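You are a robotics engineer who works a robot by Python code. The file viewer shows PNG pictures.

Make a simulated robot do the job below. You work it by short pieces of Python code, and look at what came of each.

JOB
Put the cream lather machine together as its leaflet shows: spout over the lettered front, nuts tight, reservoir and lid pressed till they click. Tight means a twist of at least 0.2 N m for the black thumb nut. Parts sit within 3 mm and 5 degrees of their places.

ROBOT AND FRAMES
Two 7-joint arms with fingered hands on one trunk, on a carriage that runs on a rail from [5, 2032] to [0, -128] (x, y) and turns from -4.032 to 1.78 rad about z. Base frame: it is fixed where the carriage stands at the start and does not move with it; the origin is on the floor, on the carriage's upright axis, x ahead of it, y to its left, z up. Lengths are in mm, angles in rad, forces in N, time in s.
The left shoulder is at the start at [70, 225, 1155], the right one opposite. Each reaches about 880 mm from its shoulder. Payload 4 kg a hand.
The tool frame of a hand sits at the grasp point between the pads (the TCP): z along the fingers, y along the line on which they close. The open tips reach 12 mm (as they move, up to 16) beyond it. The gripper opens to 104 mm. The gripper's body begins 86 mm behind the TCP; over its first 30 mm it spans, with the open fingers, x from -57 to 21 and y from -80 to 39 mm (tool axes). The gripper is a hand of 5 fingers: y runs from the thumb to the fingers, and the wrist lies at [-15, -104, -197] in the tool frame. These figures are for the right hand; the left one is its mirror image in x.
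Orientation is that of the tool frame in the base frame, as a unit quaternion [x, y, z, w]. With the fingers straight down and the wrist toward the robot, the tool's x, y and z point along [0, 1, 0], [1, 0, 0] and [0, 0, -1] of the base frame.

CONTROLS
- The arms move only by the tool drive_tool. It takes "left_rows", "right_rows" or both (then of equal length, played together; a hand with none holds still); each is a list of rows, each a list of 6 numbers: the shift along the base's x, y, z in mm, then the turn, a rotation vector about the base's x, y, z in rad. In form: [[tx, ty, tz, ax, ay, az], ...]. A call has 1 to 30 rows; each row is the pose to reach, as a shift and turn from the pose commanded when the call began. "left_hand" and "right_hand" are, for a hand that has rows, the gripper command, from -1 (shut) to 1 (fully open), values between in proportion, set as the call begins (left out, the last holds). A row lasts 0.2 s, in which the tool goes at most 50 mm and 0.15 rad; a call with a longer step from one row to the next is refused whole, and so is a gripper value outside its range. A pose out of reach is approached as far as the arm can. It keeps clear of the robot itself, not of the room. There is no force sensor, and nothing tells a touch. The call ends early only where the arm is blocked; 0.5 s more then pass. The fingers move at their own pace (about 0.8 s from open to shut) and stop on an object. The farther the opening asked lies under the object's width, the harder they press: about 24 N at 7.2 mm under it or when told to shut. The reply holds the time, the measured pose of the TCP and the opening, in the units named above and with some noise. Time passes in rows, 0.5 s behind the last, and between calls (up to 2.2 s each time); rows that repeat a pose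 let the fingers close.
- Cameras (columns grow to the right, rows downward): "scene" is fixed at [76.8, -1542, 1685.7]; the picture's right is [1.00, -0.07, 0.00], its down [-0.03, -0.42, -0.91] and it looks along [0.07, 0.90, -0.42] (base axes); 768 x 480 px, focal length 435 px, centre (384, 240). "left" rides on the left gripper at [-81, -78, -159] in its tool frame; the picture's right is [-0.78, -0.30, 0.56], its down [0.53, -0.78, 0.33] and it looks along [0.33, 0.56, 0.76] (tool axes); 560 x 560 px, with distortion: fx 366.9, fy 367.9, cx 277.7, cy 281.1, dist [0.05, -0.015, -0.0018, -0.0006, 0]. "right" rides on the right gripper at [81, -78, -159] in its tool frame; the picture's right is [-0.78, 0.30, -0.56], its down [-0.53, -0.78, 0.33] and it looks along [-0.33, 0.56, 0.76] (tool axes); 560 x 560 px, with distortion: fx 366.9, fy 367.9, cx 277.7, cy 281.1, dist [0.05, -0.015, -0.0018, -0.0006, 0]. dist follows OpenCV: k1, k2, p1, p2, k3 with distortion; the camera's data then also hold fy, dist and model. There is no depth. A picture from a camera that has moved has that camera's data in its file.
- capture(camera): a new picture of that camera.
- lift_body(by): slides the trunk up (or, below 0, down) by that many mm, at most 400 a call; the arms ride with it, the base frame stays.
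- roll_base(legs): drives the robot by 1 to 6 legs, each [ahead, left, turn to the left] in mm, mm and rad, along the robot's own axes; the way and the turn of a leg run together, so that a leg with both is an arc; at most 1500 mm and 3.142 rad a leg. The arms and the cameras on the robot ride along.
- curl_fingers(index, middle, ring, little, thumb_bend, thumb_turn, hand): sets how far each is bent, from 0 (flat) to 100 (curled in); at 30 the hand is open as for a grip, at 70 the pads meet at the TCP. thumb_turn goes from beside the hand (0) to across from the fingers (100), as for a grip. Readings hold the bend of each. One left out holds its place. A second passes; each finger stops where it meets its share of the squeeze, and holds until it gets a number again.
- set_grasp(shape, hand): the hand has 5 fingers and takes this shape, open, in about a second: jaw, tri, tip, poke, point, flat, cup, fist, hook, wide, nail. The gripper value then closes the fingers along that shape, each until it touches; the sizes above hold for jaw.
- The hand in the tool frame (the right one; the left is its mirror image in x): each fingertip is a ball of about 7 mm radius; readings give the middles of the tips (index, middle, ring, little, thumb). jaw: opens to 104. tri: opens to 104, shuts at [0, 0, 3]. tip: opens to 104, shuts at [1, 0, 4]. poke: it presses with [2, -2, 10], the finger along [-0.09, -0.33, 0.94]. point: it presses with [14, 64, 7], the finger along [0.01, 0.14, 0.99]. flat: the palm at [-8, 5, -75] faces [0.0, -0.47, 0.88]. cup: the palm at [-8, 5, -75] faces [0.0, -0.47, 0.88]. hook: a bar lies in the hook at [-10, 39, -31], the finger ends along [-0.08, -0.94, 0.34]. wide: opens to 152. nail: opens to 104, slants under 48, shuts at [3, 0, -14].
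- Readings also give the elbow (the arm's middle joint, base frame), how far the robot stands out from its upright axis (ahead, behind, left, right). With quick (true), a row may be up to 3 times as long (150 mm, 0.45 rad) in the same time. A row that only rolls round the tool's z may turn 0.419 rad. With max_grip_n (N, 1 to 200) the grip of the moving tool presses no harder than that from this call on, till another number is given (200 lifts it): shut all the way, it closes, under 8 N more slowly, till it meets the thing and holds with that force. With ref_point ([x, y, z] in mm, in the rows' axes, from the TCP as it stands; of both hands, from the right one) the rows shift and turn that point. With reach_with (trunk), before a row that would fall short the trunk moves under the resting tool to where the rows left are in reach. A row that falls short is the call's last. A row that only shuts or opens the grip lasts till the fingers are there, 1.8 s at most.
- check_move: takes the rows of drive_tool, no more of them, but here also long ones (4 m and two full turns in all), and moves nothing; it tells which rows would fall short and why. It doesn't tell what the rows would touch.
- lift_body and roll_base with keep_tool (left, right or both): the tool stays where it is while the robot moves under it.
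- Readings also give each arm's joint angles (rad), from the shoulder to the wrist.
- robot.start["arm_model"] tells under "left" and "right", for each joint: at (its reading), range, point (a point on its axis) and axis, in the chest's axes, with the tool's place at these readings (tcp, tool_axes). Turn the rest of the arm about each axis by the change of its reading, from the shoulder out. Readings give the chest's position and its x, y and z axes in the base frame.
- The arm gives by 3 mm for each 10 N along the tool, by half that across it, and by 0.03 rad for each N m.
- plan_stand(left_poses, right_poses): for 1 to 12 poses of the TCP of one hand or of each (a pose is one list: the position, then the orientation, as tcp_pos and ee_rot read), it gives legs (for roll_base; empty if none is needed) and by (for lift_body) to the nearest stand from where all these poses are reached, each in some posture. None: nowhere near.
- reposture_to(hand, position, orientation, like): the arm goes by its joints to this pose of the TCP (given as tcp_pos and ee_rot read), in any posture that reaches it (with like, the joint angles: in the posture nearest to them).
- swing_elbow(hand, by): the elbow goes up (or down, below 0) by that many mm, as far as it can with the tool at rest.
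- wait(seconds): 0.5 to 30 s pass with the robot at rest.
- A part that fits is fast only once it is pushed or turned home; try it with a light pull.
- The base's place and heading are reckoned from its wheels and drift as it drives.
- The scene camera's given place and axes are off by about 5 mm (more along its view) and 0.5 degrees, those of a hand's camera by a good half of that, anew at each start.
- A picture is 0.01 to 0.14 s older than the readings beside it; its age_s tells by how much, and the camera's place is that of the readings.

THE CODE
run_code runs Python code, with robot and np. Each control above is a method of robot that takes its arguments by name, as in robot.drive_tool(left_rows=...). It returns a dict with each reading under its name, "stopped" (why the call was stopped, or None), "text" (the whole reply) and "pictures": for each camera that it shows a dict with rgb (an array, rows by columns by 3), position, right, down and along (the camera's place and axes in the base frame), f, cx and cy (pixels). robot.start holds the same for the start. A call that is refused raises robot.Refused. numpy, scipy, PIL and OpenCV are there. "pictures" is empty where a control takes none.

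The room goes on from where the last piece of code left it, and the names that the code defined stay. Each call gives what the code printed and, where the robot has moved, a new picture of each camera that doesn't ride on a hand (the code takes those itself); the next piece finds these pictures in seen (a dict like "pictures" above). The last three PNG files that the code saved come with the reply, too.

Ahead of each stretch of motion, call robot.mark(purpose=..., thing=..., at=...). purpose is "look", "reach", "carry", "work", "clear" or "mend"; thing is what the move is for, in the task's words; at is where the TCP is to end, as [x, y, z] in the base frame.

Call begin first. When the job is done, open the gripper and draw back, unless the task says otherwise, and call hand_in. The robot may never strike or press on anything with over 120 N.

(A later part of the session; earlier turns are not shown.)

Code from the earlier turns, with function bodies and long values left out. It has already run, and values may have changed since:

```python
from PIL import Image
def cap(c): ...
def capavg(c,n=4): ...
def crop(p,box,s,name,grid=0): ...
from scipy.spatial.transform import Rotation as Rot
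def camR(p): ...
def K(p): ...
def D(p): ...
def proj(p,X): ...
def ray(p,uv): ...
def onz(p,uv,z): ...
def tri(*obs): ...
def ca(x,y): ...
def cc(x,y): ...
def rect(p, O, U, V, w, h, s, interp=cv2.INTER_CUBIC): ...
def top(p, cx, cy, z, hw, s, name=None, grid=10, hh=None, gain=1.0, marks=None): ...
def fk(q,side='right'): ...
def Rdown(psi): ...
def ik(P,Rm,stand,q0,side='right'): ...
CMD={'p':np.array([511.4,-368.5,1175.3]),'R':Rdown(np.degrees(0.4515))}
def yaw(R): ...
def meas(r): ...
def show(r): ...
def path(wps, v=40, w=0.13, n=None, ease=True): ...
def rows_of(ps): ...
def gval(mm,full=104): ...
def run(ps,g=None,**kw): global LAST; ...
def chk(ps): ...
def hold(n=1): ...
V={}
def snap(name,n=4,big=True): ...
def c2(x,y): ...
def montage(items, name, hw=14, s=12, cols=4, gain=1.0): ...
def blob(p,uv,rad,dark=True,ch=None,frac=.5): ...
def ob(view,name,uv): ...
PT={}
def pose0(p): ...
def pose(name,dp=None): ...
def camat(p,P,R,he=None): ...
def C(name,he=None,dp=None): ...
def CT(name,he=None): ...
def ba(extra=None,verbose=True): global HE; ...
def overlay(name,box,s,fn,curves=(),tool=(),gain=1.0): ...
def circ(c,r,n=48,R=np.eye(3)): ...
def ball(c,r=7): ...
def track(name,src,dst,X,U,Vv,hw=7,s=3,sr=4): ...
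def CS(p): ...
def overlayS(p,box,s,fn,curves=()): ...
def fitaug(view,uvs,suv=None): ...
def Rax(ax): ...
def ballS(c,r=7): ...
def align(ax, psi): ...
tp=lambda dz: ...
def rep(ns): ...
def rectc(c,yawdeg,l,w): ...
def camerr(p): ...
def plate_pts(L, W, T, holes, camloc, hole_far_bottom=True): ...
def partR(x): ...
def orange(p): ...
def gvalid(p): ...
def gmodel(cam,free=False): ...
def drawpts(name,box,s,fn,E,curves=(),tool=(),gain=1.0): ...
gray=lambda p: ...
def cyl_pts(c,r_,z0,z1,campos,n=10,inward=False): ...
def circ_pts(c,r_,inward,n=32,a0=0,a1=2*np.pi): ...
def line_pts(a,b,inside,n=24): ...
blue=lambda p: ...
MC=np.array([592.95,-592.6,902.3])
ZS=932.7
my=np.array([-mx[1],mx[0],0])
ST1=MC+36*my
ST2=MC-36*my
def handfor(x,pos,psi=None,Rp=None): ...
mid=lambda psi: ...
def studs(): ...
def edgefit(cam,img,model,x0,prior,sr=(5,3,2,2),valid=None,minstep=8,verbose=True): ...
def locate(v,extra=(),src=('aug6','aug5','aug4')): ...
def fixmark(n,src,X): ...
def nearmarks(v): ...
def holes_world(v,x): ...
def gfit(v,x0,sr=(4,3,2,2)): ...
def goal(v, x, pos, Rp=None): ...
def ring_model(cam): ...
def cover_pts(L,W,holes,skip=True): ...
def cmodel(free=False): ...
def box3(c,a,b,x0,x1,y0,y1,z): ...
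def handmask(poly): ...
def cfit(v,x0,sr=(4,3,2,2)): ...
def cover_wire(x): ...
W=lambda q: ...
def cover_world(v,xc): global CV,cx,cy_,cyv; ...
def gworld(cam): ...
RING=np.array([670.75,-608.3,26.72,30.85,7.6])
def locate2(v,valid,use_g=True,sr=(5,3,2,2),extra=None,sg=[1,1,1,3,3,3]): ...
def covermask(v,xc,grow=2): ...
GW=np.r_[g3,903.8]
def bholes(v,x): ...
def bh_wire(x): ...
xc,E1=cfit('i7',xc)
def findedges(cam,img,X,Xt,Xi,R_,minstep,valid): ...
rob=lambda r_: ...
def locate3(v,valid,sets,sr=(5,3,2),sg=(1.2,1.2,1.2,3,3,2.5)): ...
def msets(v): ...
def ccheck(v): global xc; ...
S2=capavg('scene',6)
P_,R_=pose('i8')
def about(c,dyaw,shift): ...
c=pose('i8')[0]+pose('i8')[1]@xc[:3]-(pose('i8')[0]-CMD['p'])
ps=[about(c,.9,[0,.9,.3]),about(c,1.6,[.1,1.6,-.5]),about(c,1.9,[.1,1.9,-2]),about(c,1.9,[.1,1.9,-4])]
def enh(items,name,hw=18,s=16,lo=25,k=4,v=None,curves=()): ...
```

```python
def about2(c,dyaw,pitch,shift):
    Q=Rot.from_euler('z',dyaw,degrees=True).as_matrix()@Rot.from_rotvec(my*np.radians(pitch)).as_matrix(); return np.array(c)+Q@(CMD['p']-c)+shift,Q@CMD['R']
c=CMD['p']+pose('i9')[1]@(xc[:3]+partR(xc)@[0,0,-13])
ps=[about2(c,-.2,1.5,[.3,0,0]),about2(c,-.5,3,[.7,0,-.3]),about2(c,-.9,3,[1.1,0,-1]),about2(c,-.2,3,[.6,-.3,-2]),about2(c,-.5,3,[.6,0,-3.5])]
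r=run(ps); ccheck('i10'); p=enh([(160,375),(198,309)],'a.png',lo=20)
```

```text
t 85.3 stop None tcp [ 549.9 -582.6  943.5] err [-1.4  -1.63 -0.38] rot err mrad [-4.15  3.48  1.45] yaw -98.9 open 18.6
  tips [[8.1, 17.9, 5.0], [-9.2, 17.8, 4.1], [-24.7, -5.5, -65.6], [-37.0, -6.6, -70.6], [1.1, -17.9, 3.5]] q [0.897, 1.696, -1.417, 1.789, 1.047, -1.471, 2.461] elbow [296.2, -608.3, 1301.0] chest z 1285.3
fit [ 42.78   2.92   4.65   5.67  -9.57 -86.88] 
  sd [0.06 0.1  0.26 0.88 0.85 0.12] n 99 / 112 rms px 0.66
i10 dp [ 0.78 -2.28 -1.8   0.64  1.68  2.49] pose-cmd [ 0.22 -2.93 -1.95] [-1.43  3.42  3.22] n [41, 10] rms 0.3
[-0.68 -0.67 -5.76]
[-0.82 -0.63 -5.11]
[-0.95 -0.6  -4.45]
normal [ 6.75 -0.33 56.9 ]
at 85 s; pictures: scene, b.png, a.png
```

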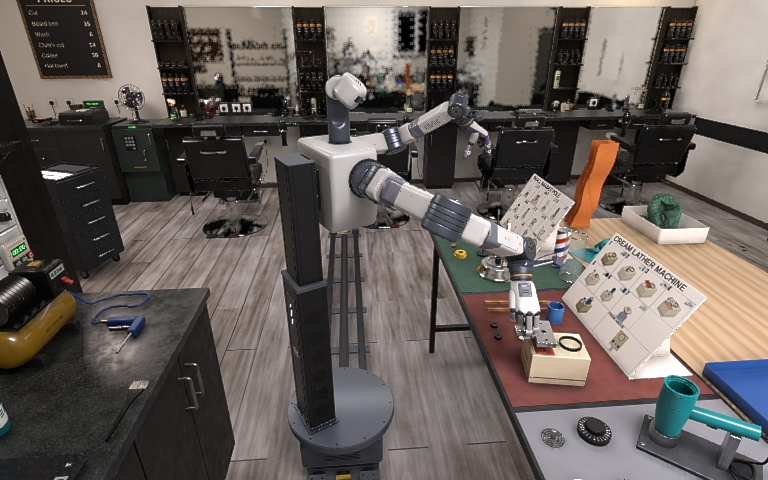

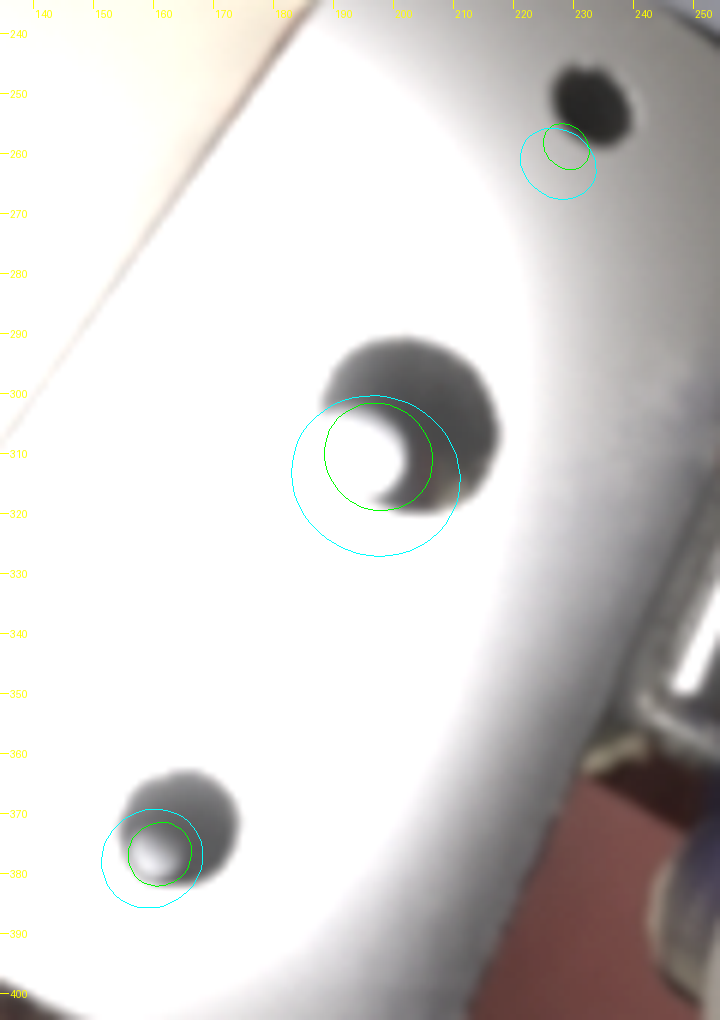

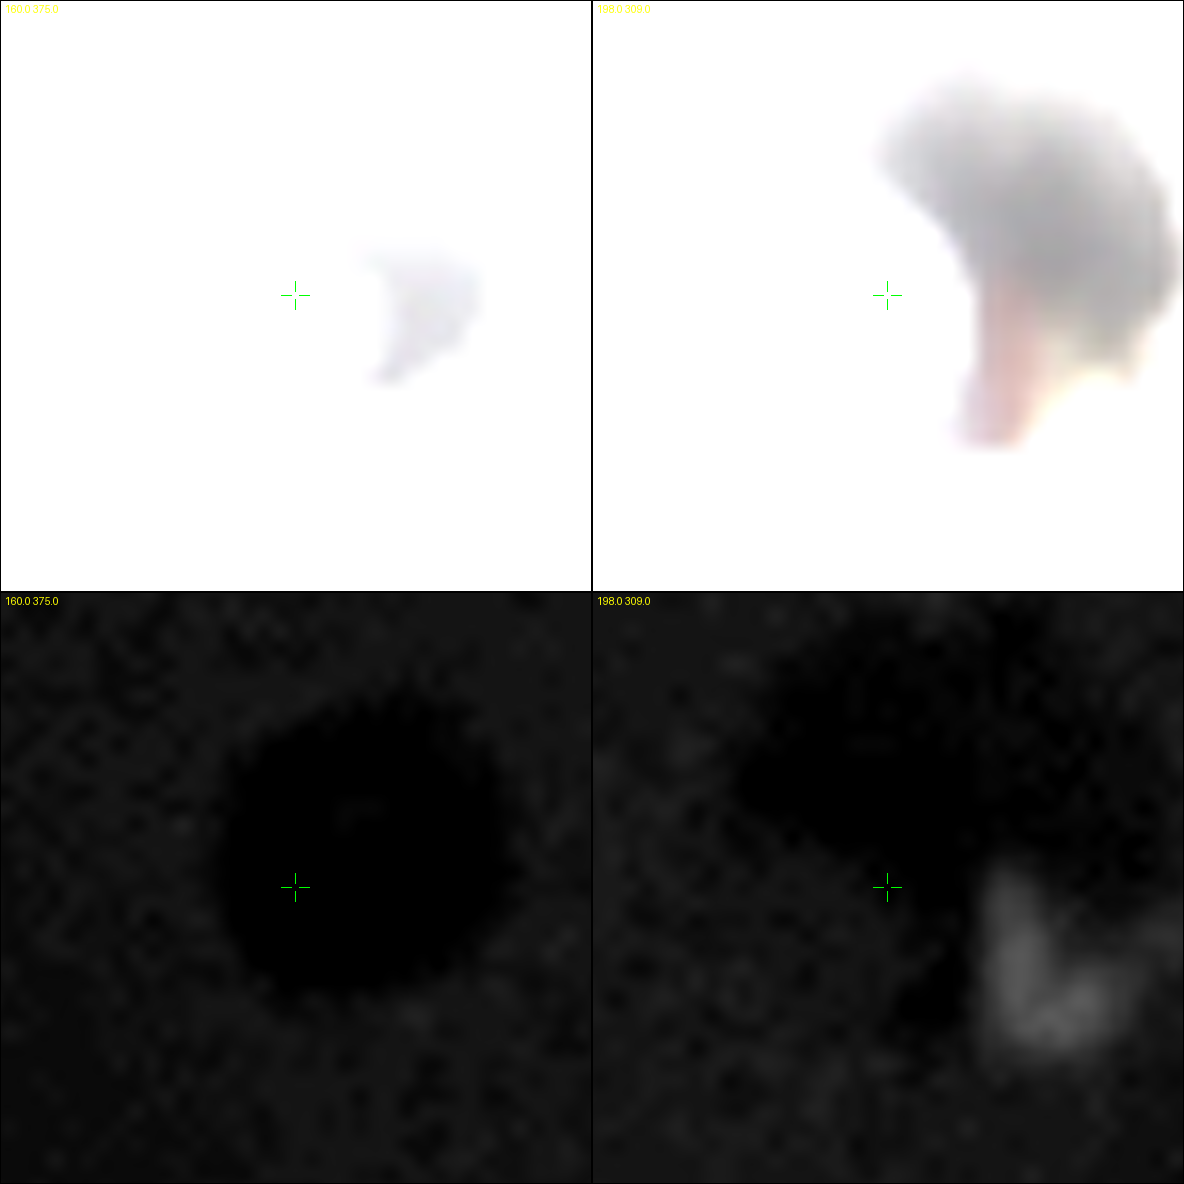

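```python
c=CMD['p']+pose('i10')[1]@(xc[:3]+partR(xc)@[0,0,-7])
ps=[about2(c,0,-p_,[.2,.1,-z]) for p_,z in[(1.2,1.5),(2.4,4),(3,7.5),(3,11),(3,14.5),(3,18),(3,20.5),(3,22)]]
r=run(ps)
p=snap('i11',n=4); xc=np.array([42.8,2.9,4.6,3,-5.5,-87]); xc,E1=cfit('i11',xc,sr=(6,4,3,2,2)); E=locate3('i11',covermask('i11',xc,1),lambda cam:[(ring_model(cam)(RING),gray(V['i11']),20)])
for h,s in zip(bholes('i11',xc),(ST1,MC,ST2)): print(h-s)
print('normal',(pose('i11')[1]@partR(xc))[:,2]*57.3)
drawpts('i11',(70,170,340,480),4,'b.png',E1,[rectc([GW[0],GW[1],GW[3]],GW[2]+90,100,50)]+studs(),cover_wire(xc),gain=1.0)
S2=capavg('scene',6); overlayS(S2,(510,312,575,365),16,'c.png',[rectc([GW[0],GW[1],GW[3]],GW[2]+90,100,50)])
```

```text
t 87.4 stop None tcp [ 548.1 -582.6  919.7] err [-2.98 -1.82  0.05] rot err mrad [-1.71  5.16  0.34] yaw -98.9 open 18.6
  tips [[8.1, 17.9, 5.0], [-9.2, 17.8, 4.1], [-24.7, -5.5, -65.6], [-37.0, -6.6, -70.6], [-0.3, -18.3, 3.3]] q [0.859, 1.679, -1.459, 1.792, 0.988, -1.393, 2.557] elbow [302.0, -608.1, 1299.6] chest z 1285.3
fit [ 42.51   2.44   3.75  -0.12  -3.27 -87.65] 
  sd [0.06 0.11 0.31 0.38 0.49 0.09] n 90 / 112 rms px 0.65
i11 dp [ 1.18 -1.76 -1.35  1.13  1.05 -0.78] pose-cmd [-0.01 -2.49 -1.33] [ 0.27  3.63 -0.61] n [39] rms 0.31
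[0.74 0.   4.47]
[0.69 0.01 4.75]
[0.65 0.02 5.02]
normal [-3.85  1.23 57.16]
at 87 s; pictures: scene, a.png, b.png, c.png
```

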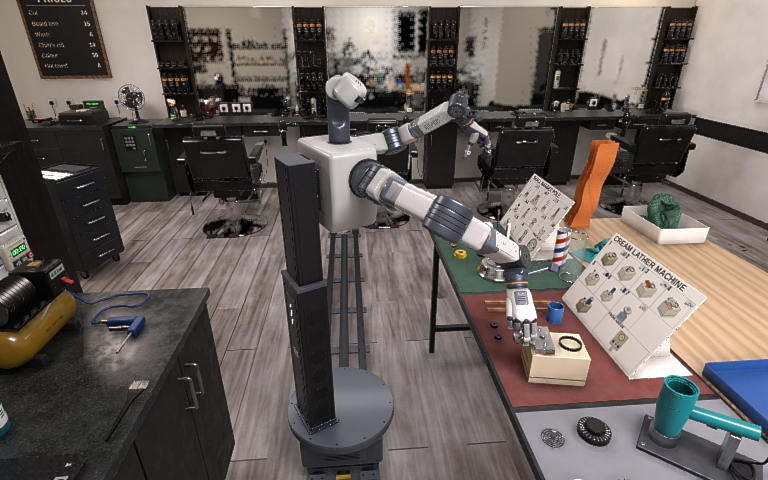

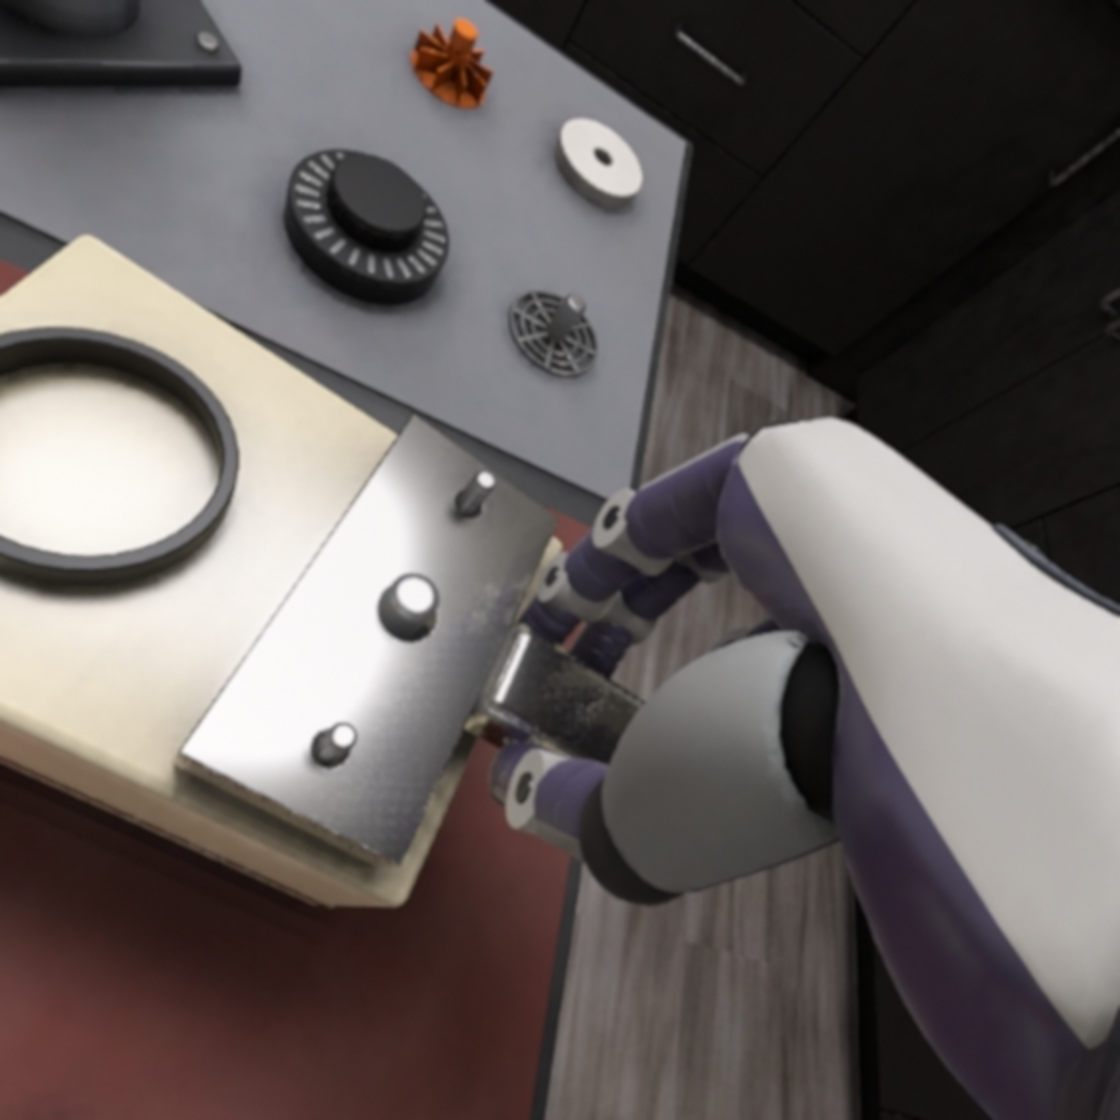

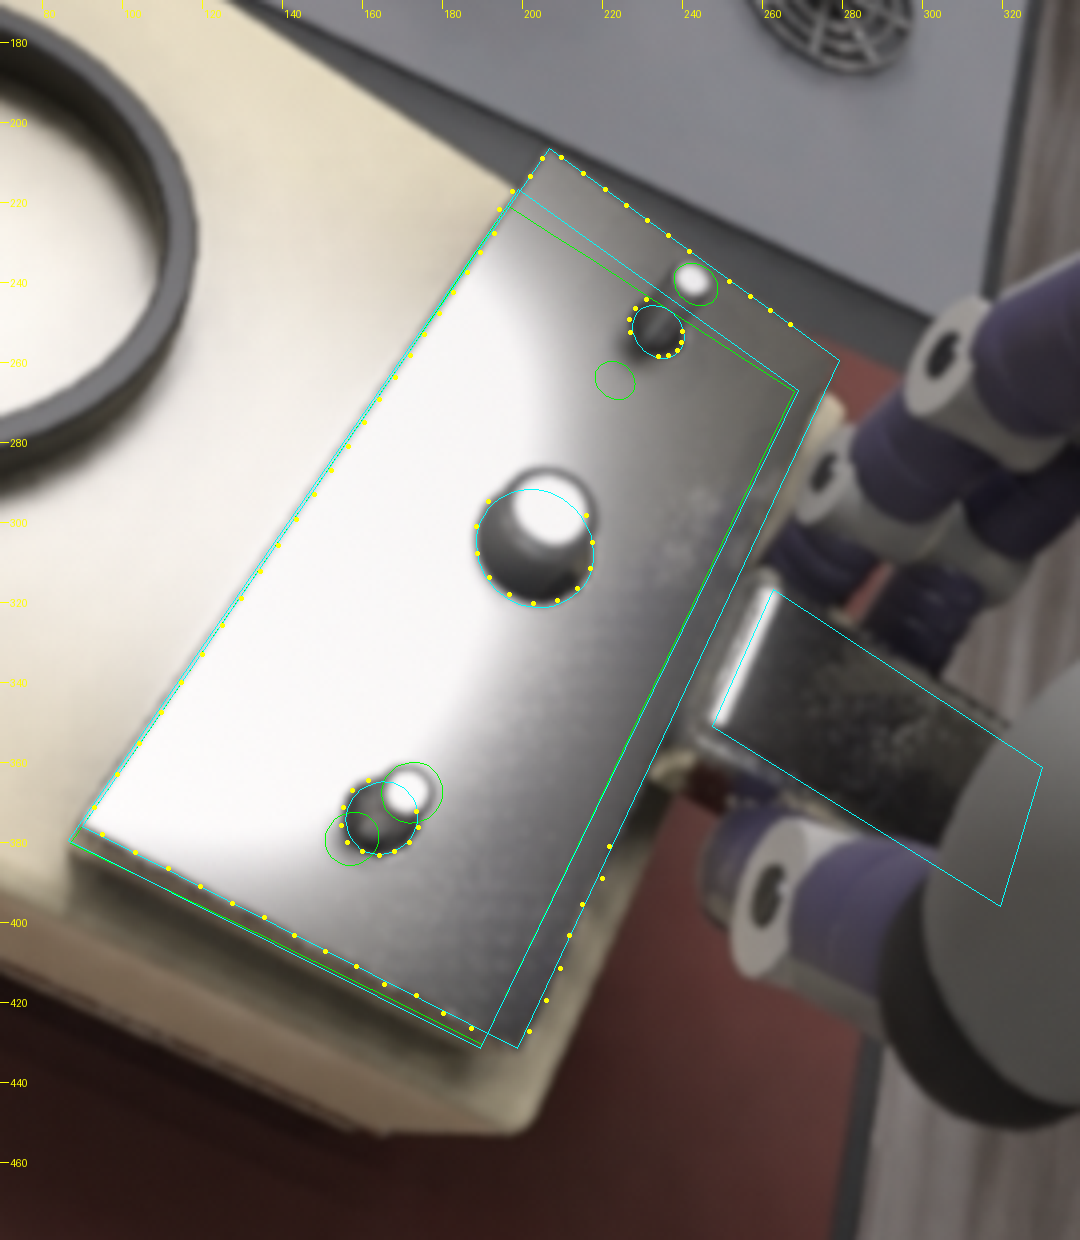

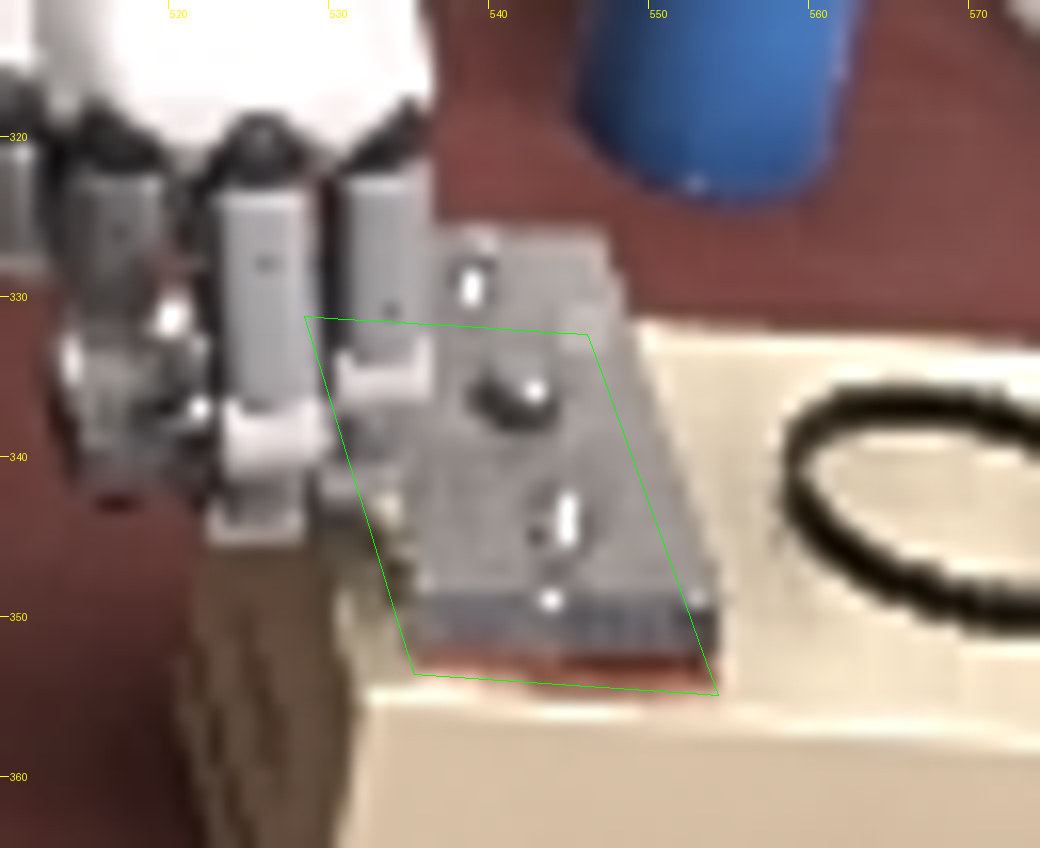

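```python
c=CMD['p']+pose('i11')[1]@(xc[:3]+partR(xc)@[0,0,-7])
r=run([about2(c,0,p_,[0,0,-z]) for p_,z in[(1,1.5),(2,3)]])
robot.mark(purpose='clear',thing='spout cover',at=(CMD['p']+[0,0,50]).tolist())
r=run(hold(2),g=gval(40))
p=snap('i12',n=4); xc2=xc.copy(); xc2,E1=cfit('i12',xc,sr=(6,4,3,2,2)); E=locate3('i12',covermask('i12',xc2,1),lambda cam:[(ring_model(cam)(RING),gray(V['i12']),20)])
for h,s in zip(bholes('i12',xc2),(ST1,MC,ST2)): print(h-s)
print('normal',(pose('i12')[1]@partR(xc2))[:,2]*57.3)
S2=capavg('scene',6); overlayS(S2,(510,312,575,365),16,'c.png',[])
```

```text
t 88.3 stop None tcp [ 549.7 -582.5  918.9] err [-1.62 -1.67  0.74] rot err mrad [-1.96  0.69 -6.94] yaw -99.4 open 18.6
  tips [[8.1, 17.9, 5.0], [-9.2, 17.8, 4.1], [-24.7, -5.5, -65.6], [-37.0, -6.6, -70.6], [-0.3, -18.3, 3.3]] q [0.862, 1.665, -1.45, 1.768, 1.014, -1.41, 2.524] elbow [305.2, -609.4, 1293.8] chest z 1285.3
t 89.8 stop None tcp [ 550.  -582.7  917.9] err [-1.32 -1.87 -0.26] rot err mrad [ 1.95  2.3  -0.78] yaw -99.0 open 40.9
  tips [[9.6, 27.1, 3.8], [-8.9, 27.4, 4.7], [-25.0, -5.8, -55.9], [-35.8, -7.8, -61.9], [-0.3, -28.9, 2.6]] q [0.862, 1.665, -1.45, 1.765, 1.019, -1.403, 2.519] elbow [305.2, -609.4, 1293.8] chest z 1285.3
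fit [ 42.2    3.17   2.37   0.54  -6.05 -86.87] 
  sd [0.05 0.09 0.27 0.42 0.54 0.08] n 93 / 112 rms px 0.58
i12 dp [ 1.36 -0.85 -1.56  1.38  1.34 -0.28] pose-cmd [ 0.83 -1.6  -1.66] [ 2.35  2.49 -0.68] n [40] rms 0.34
[ 0.82 -0.05  1.69]
[0.34 0.07 2.76]
[-0.15  0.18  3.82]
normal [ 0.48  1.63 57.27]
at 90 s; pictures: scene, a.png, c.png
```

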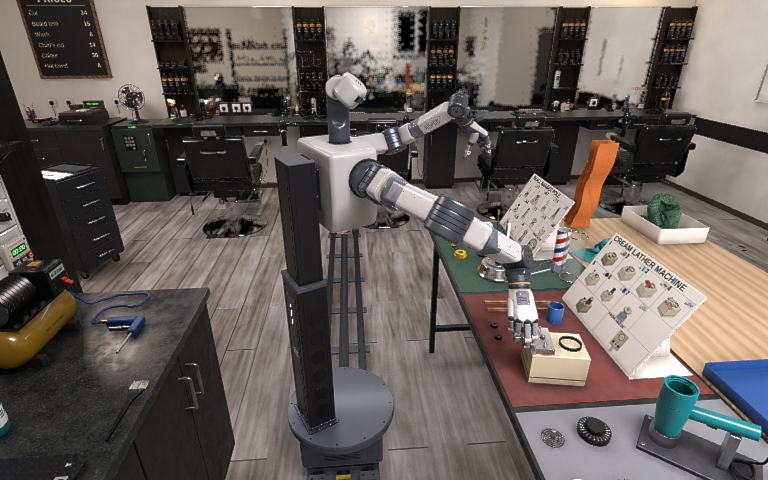

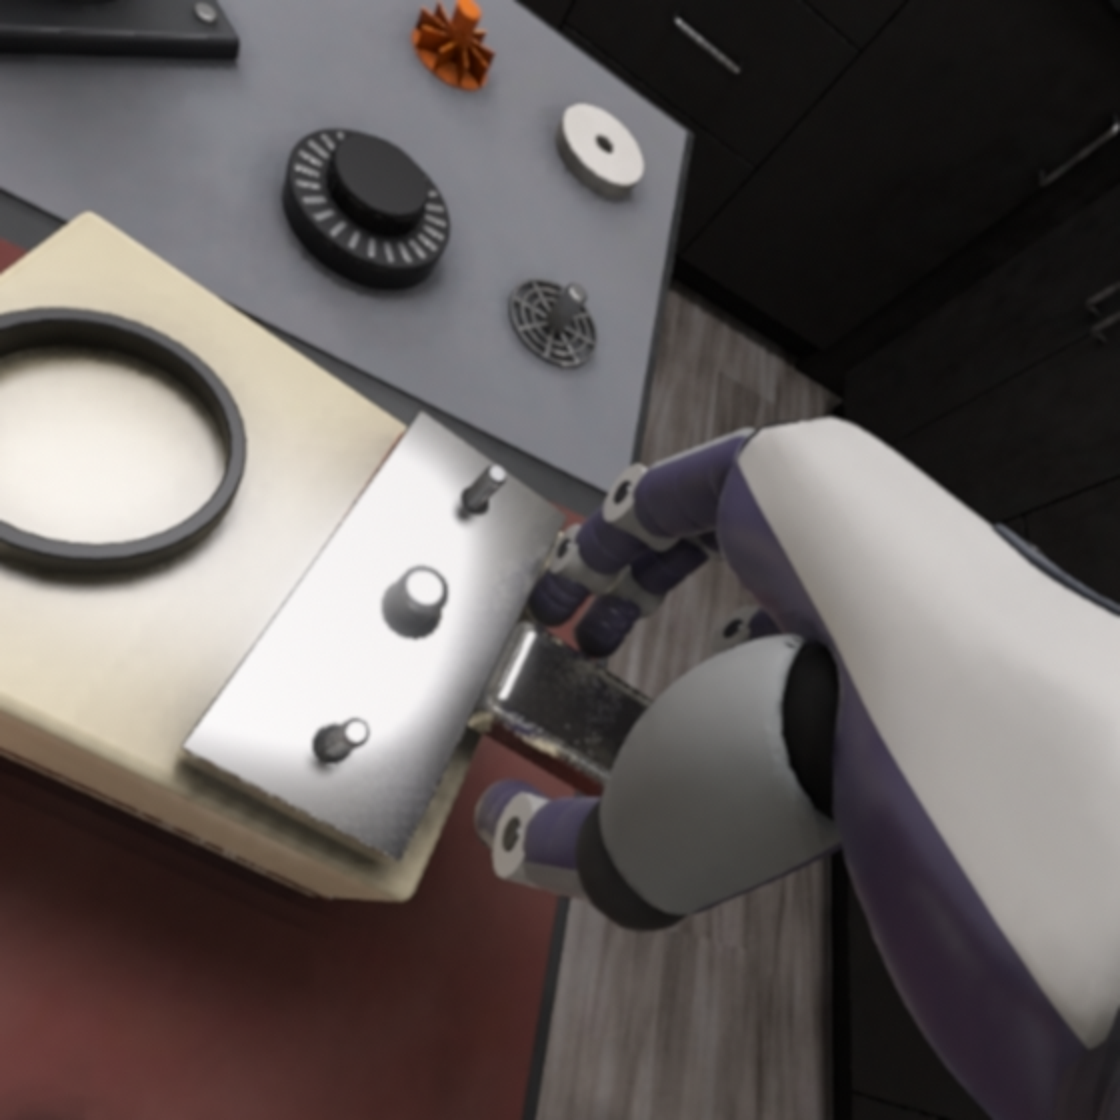

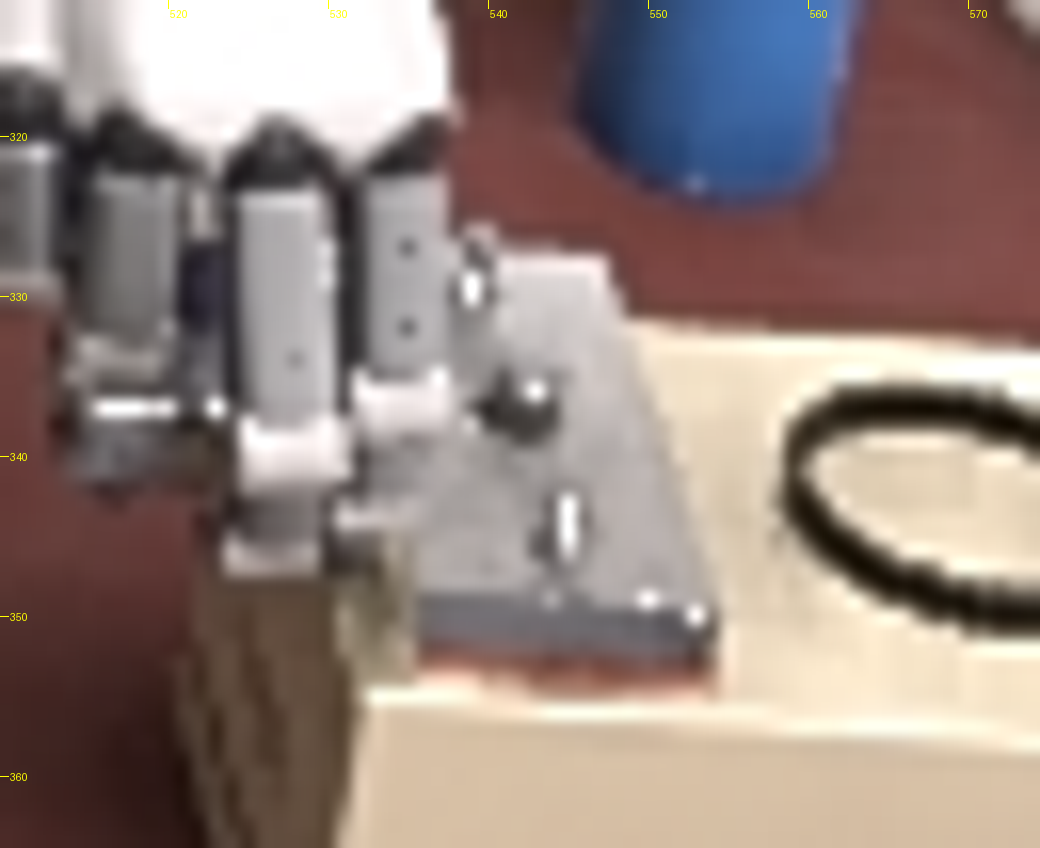

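```python
n1=PT['nut1']; Rn=Rdown(0)
robot.mark(purpose='reach',thing='black thumb nut',at=[n1[0],n1[1],817.5])
P=CMD['p'].copy()
ps=path([(P+[0,3,32],Rdown(-96)),([540,-490,955],Rdown(-55)),([n1[0],n1[1]-15,885],Rdown(-10)),([n1[0],n1[1],850],Rn)],v=34); t_=robot.check_move(right_rows=rows_of(ps))['text']; print(len(ps),t_)
assert t_.startswith('every row')
r=run(ps,g=gval(38))
N1=snap('n1')
def nutwire(c,R=np.eye(3),ro=12,h=14.5): c=np.array(c); return [circ(c,ro,R=R),circ(c,3.2,R=R),circ(c-R[:,2]*h,ro,R=R)]
overlay('n1',(180,290,320,430),8,'b.png',nutwire(n1),[ball(x) for x in N1['tips'][[0,1,4]]],gain=1.8)
```

```text
16 every row is in reach
right fingertips at the last pose, as now bent (base frame): [[561.0, -369.0, 845.0], [561.0, -387.0, 845.0], [528.0, -403.0, 905.0], [526.0, -414.0, 911.0], [505.0, -378.0, 846.0]]
t 93.5 stop None tcp [ 533.9 -380.1  848.8] err [-1.37 -3.08 -1.2 ] rot err mrad [-7.07  1.41  0.  ] yaw -0.0 open 38.3
  tips [[8.6, 25.9, 4.0], [-9.0, 26.0, 3.7], [-24.8, -7.3, -55.3], [-35.8, -7.8, -61.9], [-0.1, -26.7, 3.5]] q [0.642, 1.566, -1.515, 2.07, 0.145, -0.782, 1.805] elbow [322.1, -597.0, 1269.4] chest z 1285.3
at 93 s; pictures: scene, a.png, b.png
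```

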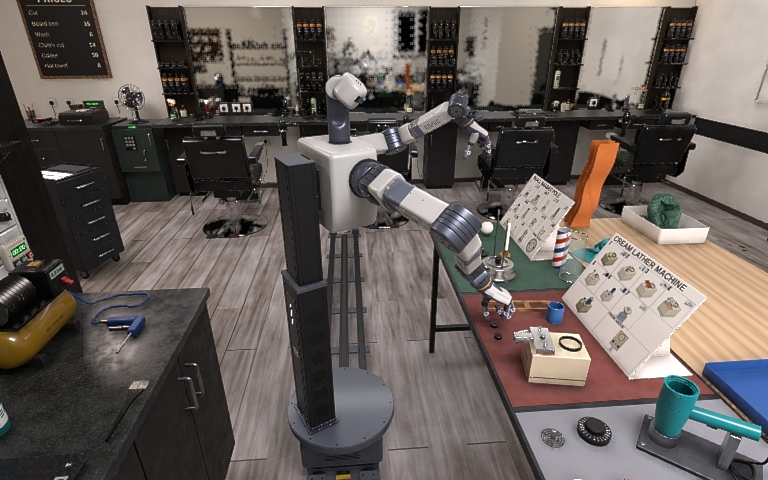

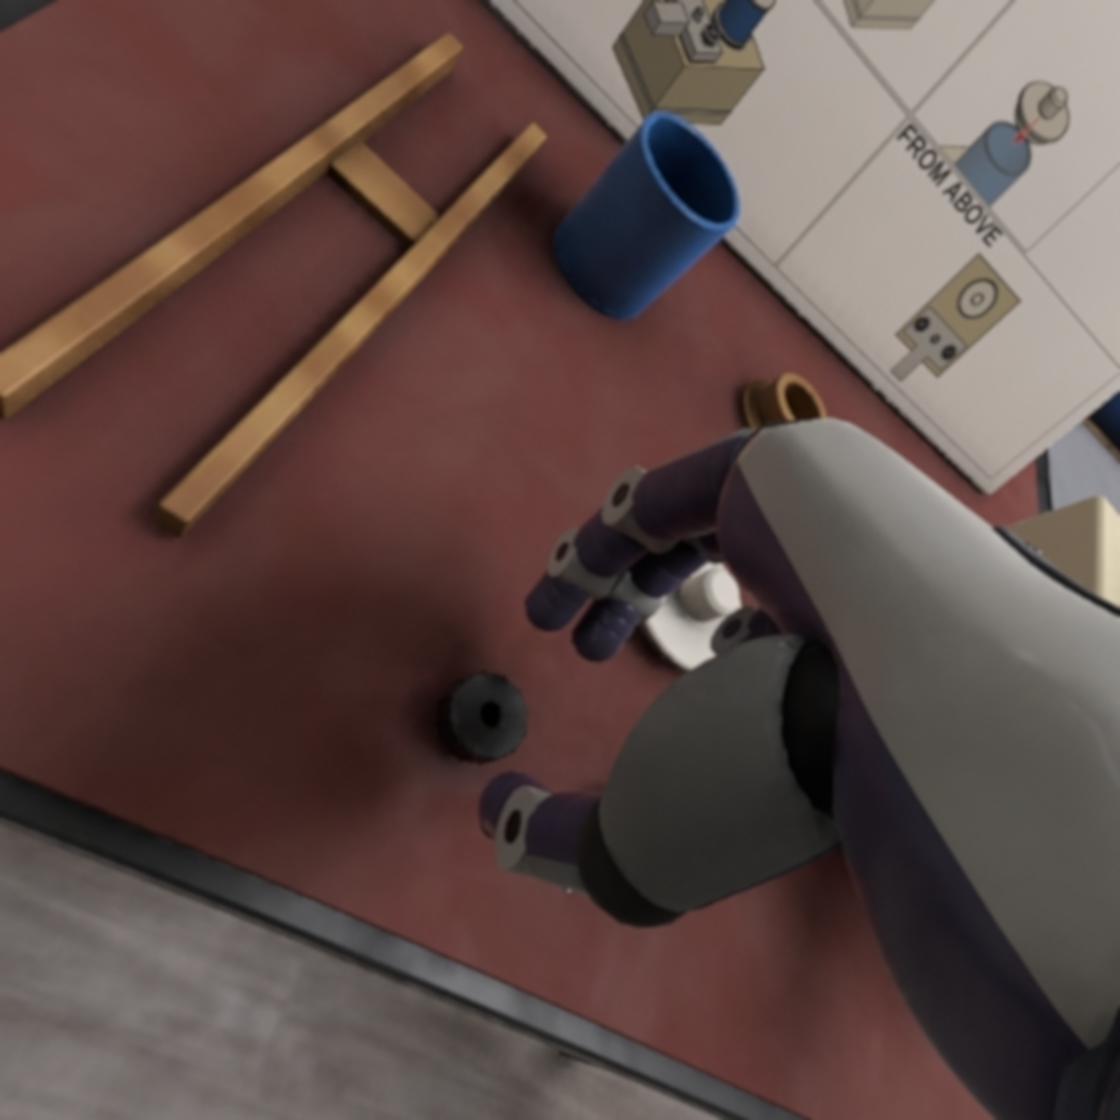

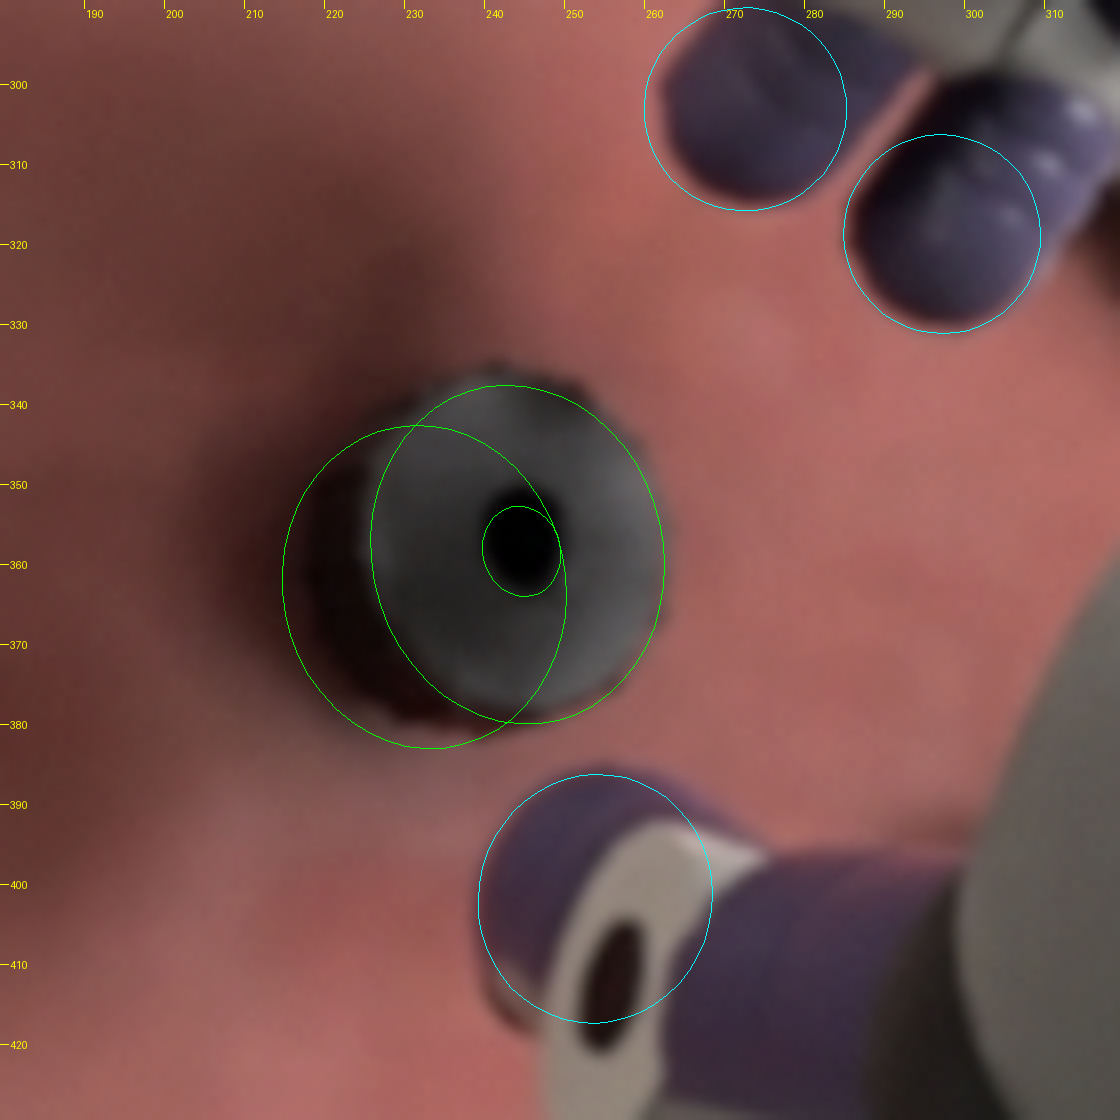

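```python
ob('n1','nut1',blob(N1,(244.7,356.5),10)); locate('n1',src=('aug2',)); print(pose('n1')[1].T@(n1-pose('n1')[0]))
ims=[]
for v,n in [('i1','nut2'),('i4','nut2'),('h1','nut1'),('aug2','nut1')]:
    u=proj(C(v),PT[n]-[0,0,6])[0].astype(int); u=np.clip(u,30,529); overlay(v,(u[0]-30,u[1]-30,u[0]+30,u[1]+30),9,'t.png',nutwire(PT[n],h=12),[],gain=2.2); ims.append(Image.open('t.png').copy())
M=Image.new('RGB',(1080,1080)); [M.paste(im,((i%2)*540,(i//2)*540)) for i,im in enumerate(ims)]; M.save('a.png')
import os; os.remove('t.png')
crop(capavg('scene',6),(505,312,595,392),12,'c.png',10)
```

```text
n1 dp [-0.54 -0.49 -0.42 -0.27  1.62  0.98] pose-cmd [-1.09 -1.72 -0.9 ] [-3.8   2.33  0.98] res {'nut1': [0.1, 0.1], 'Lfrom': [0.1, 0.1], 'Lfa': [-0.1, -0.0], 'Llid': [-0.1, -0.0]}
[ 1.83  1.16 29.42]
at 93 s; pictures: a.png, c.png
```

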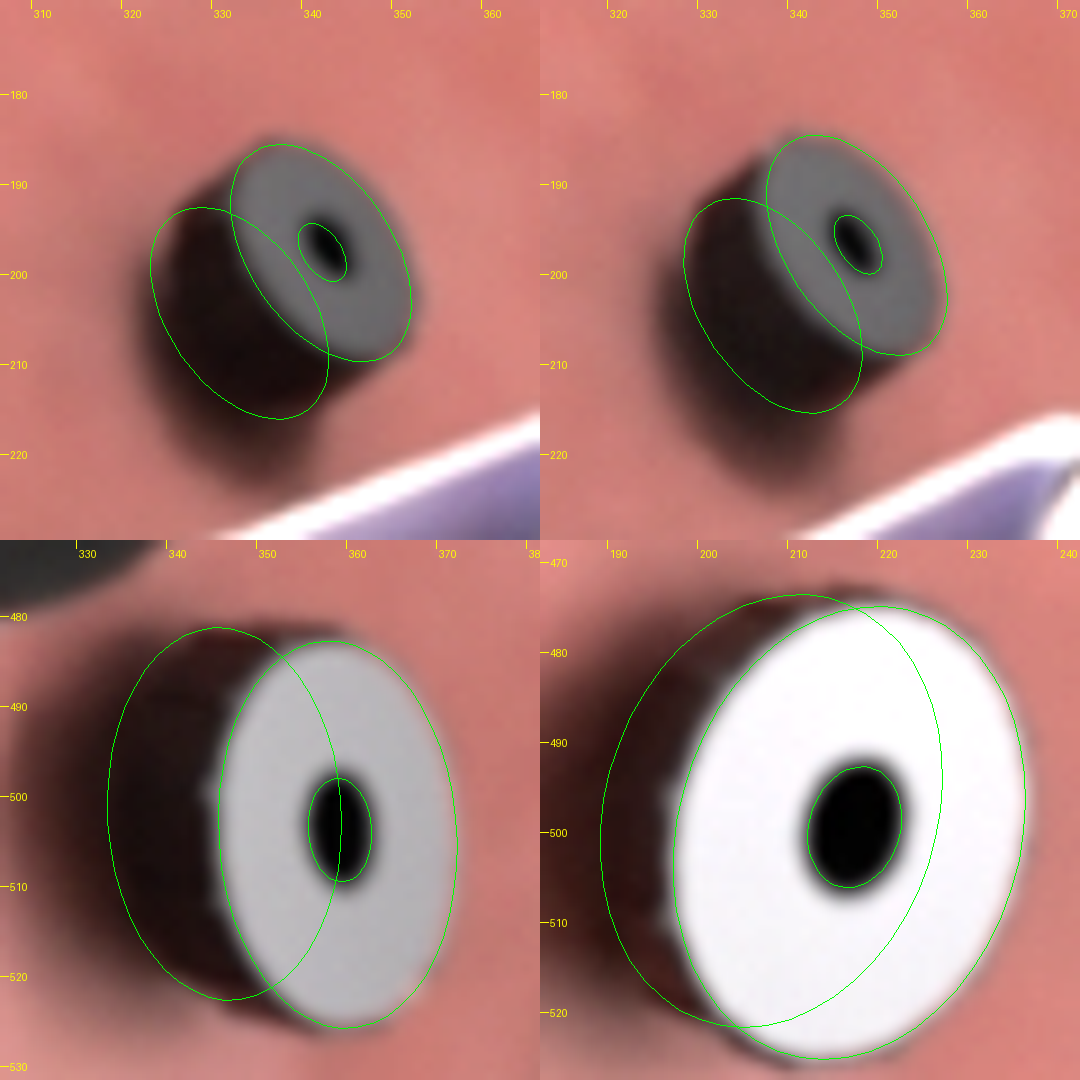

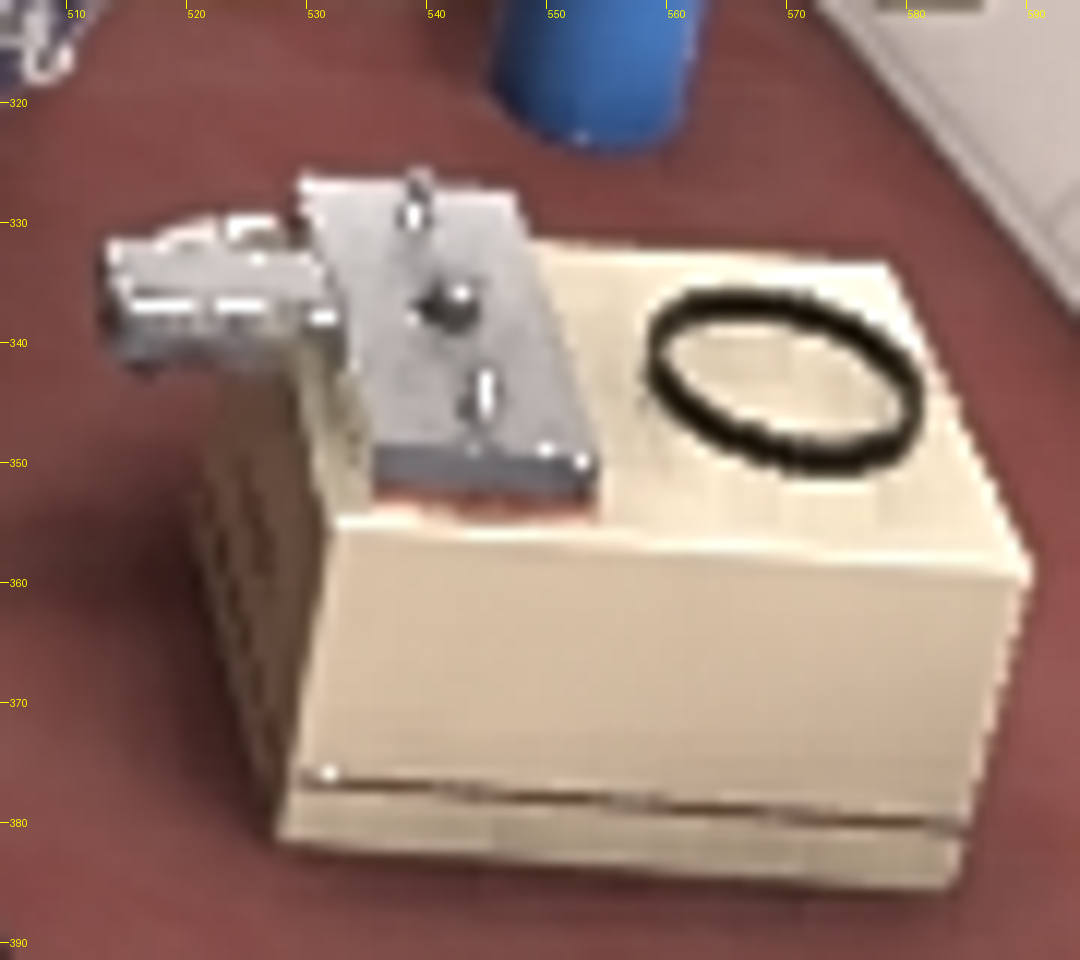

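```python
CMD['p']=CMD['p']+[-1.1,-1.7,-.9]; CMD['R']=Rot.from_rotvec([-.002,.002,0]).as_matrix()@CMD['R']
Pg=n1-Rn@np.array([-.3,1.6,-2.5]); print(Pg)
r=run(path([(Pg+[0,0,12],Rn),(Pg,Rn)],v=12),g=gval(32))
N2=snap('n2',n=2,big=False); u=blob(N2,proj(C('n2'),n1)[0],11); print(u,proj(C('n2'),n1))
r=run(hold(1),g=-1); print(r['right_bend'])
N3=snap('n3',n=3,big=False); u=blob(N3,u,11); print(u,onz(CT('n3'),u,-2.5))
overlay('n3',(220,290,330,410),9,'b.png',nutwire(n1,h=12),[ball(x) for x in N3['tips'][[0,1,4]]],gain=2.2)
```

```text
[ 533.67 -376.72  817.17]
t 94.8 stop None tcp [ 534.8 -375.9  817. ] err [ 1.13  0.82 -0.17] rot err mrad [ 1.41 -1.41  0.  ] yaw -0.0 open 31.0
  tips [[9.5, 22.1, 4.2], [-8.5, 22.8, 3.8], [-24.8, -7.3, -55.3], [-36.9, -7.7, -60.5], [0.1, -23.9, 2.6]] q [0.602, 1.492, -1.534, 1.993, 0.059, -0.766, 1.885] elbow [334.7, -591.2, 1246.5] chest z 1285.3
[279.85 348.27] [[279.01 348.25]]
t 96.0 stop None tcp [ 534.7 -376.1  817.2] err [1.03 0.62 0.03] rot err mrad [ 1.41 -1.41  0.  ] yaw -0.0 open 16.8
  tips [[8.8, 12.1, 4.3], [-8.9, 14.1, 3.6], [-24.8, -7.0, -56.8], [-35.9, -8.2, -63.9], [1.0, -16.8, 1.4]] q [0.602, 1.494, -1.534, 1.993, 0.059, -0.766, 1.885] elbow [332.5, -587.9, 1249.6] chest z 1285.3
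[67.0, 65.0, 96.0, 97.0, 62.0, 100.0]
[280.12 353.82] [-2.27 -1.15 -2.5 ]
at 96 s; pictures: scene, b.png
```

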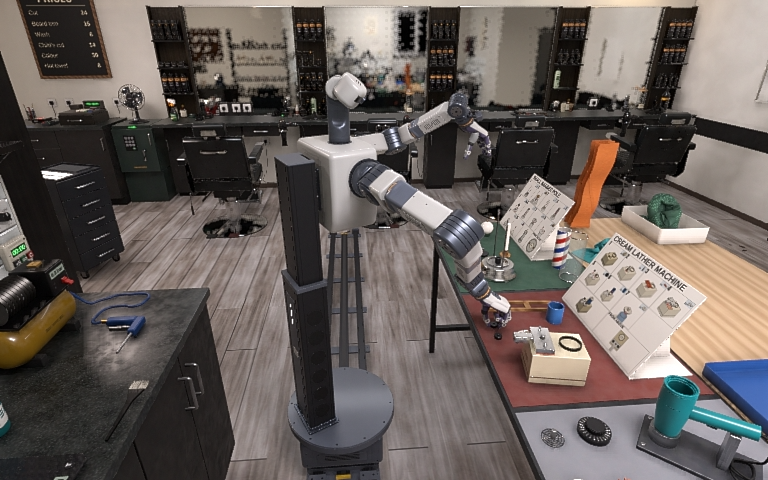

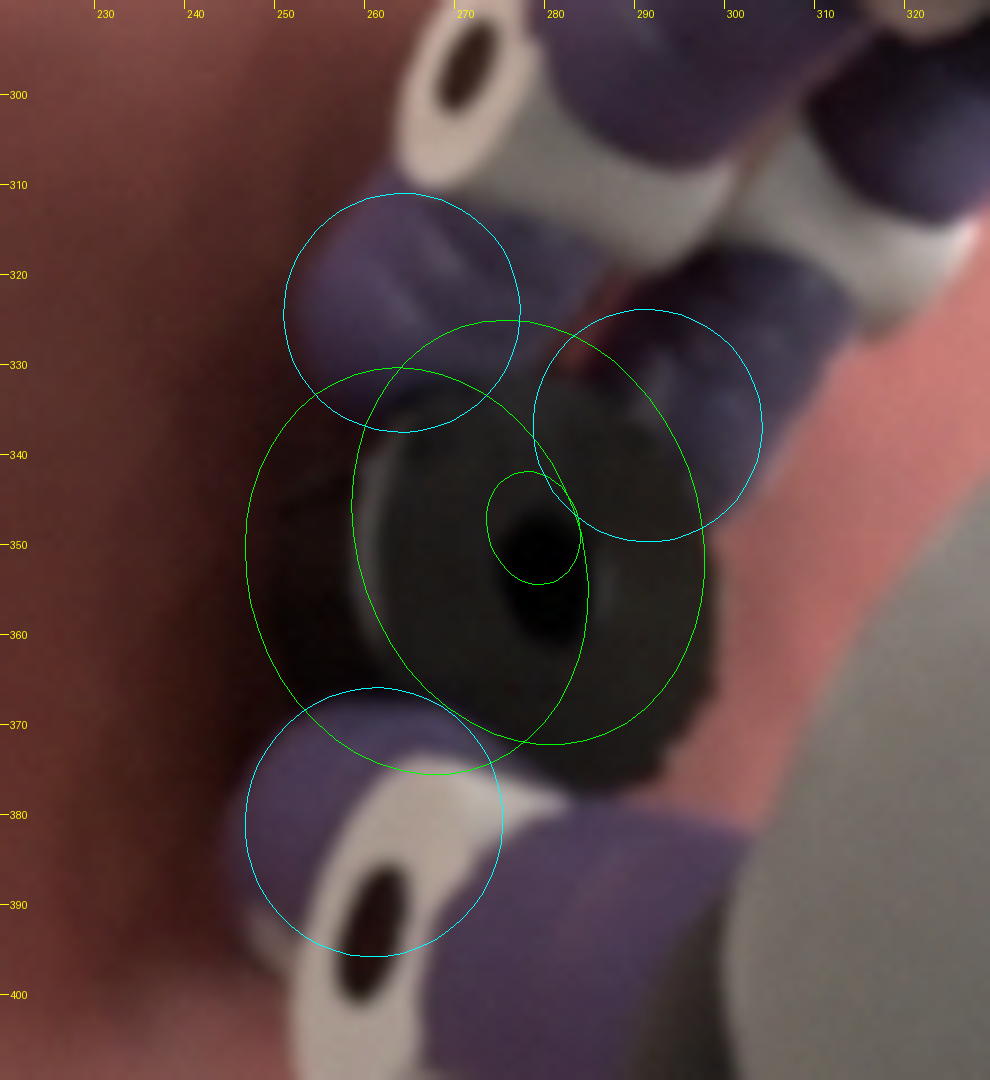

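```python
nt=np.array([-2.3,-1.15,-2.5]); ST1=ST1+[.4,-.4,0]; ST2=ST2+[.4,-.4,0]; MC=MC+[.4,-.4,0]
def nutpose(S,ztop,psi,Rr=None): R=Rdown(psi) if Rr is None else Rr; return np.array([S[0],S[1],ztop])-R@nt,R
P=CMD['p'].copy(); PS0=110
ps=path([(P+[0,0,30],Rdown(3)),([550,-440,935],Rdown(40)),([575,-560,985],Rdown(90)),nutpose(ST2,ZS+36,PS0)],v=34)
turn=[nutpose(ST2,ZS+5,a) for a in range(PS0,-171,-20)]
t_=robot.check_move(right_rows=rows_of(ps[1::2]+ps[-1:]+turn))['text']; print(len(ps),len(ps[1::2])+1,t_)
```

```text
17 9 every row is in reach
right fingertips at the last pose, as now bent (base frame): [[575.0, -641.0, 931.0], [570.0, -623.0, 932.0], [588.0, -604.0, 992.0], [587.0, -593.0, 1000.0], [602.0, -628.0, 933.0]]
at 96 s; pictures: scene
```

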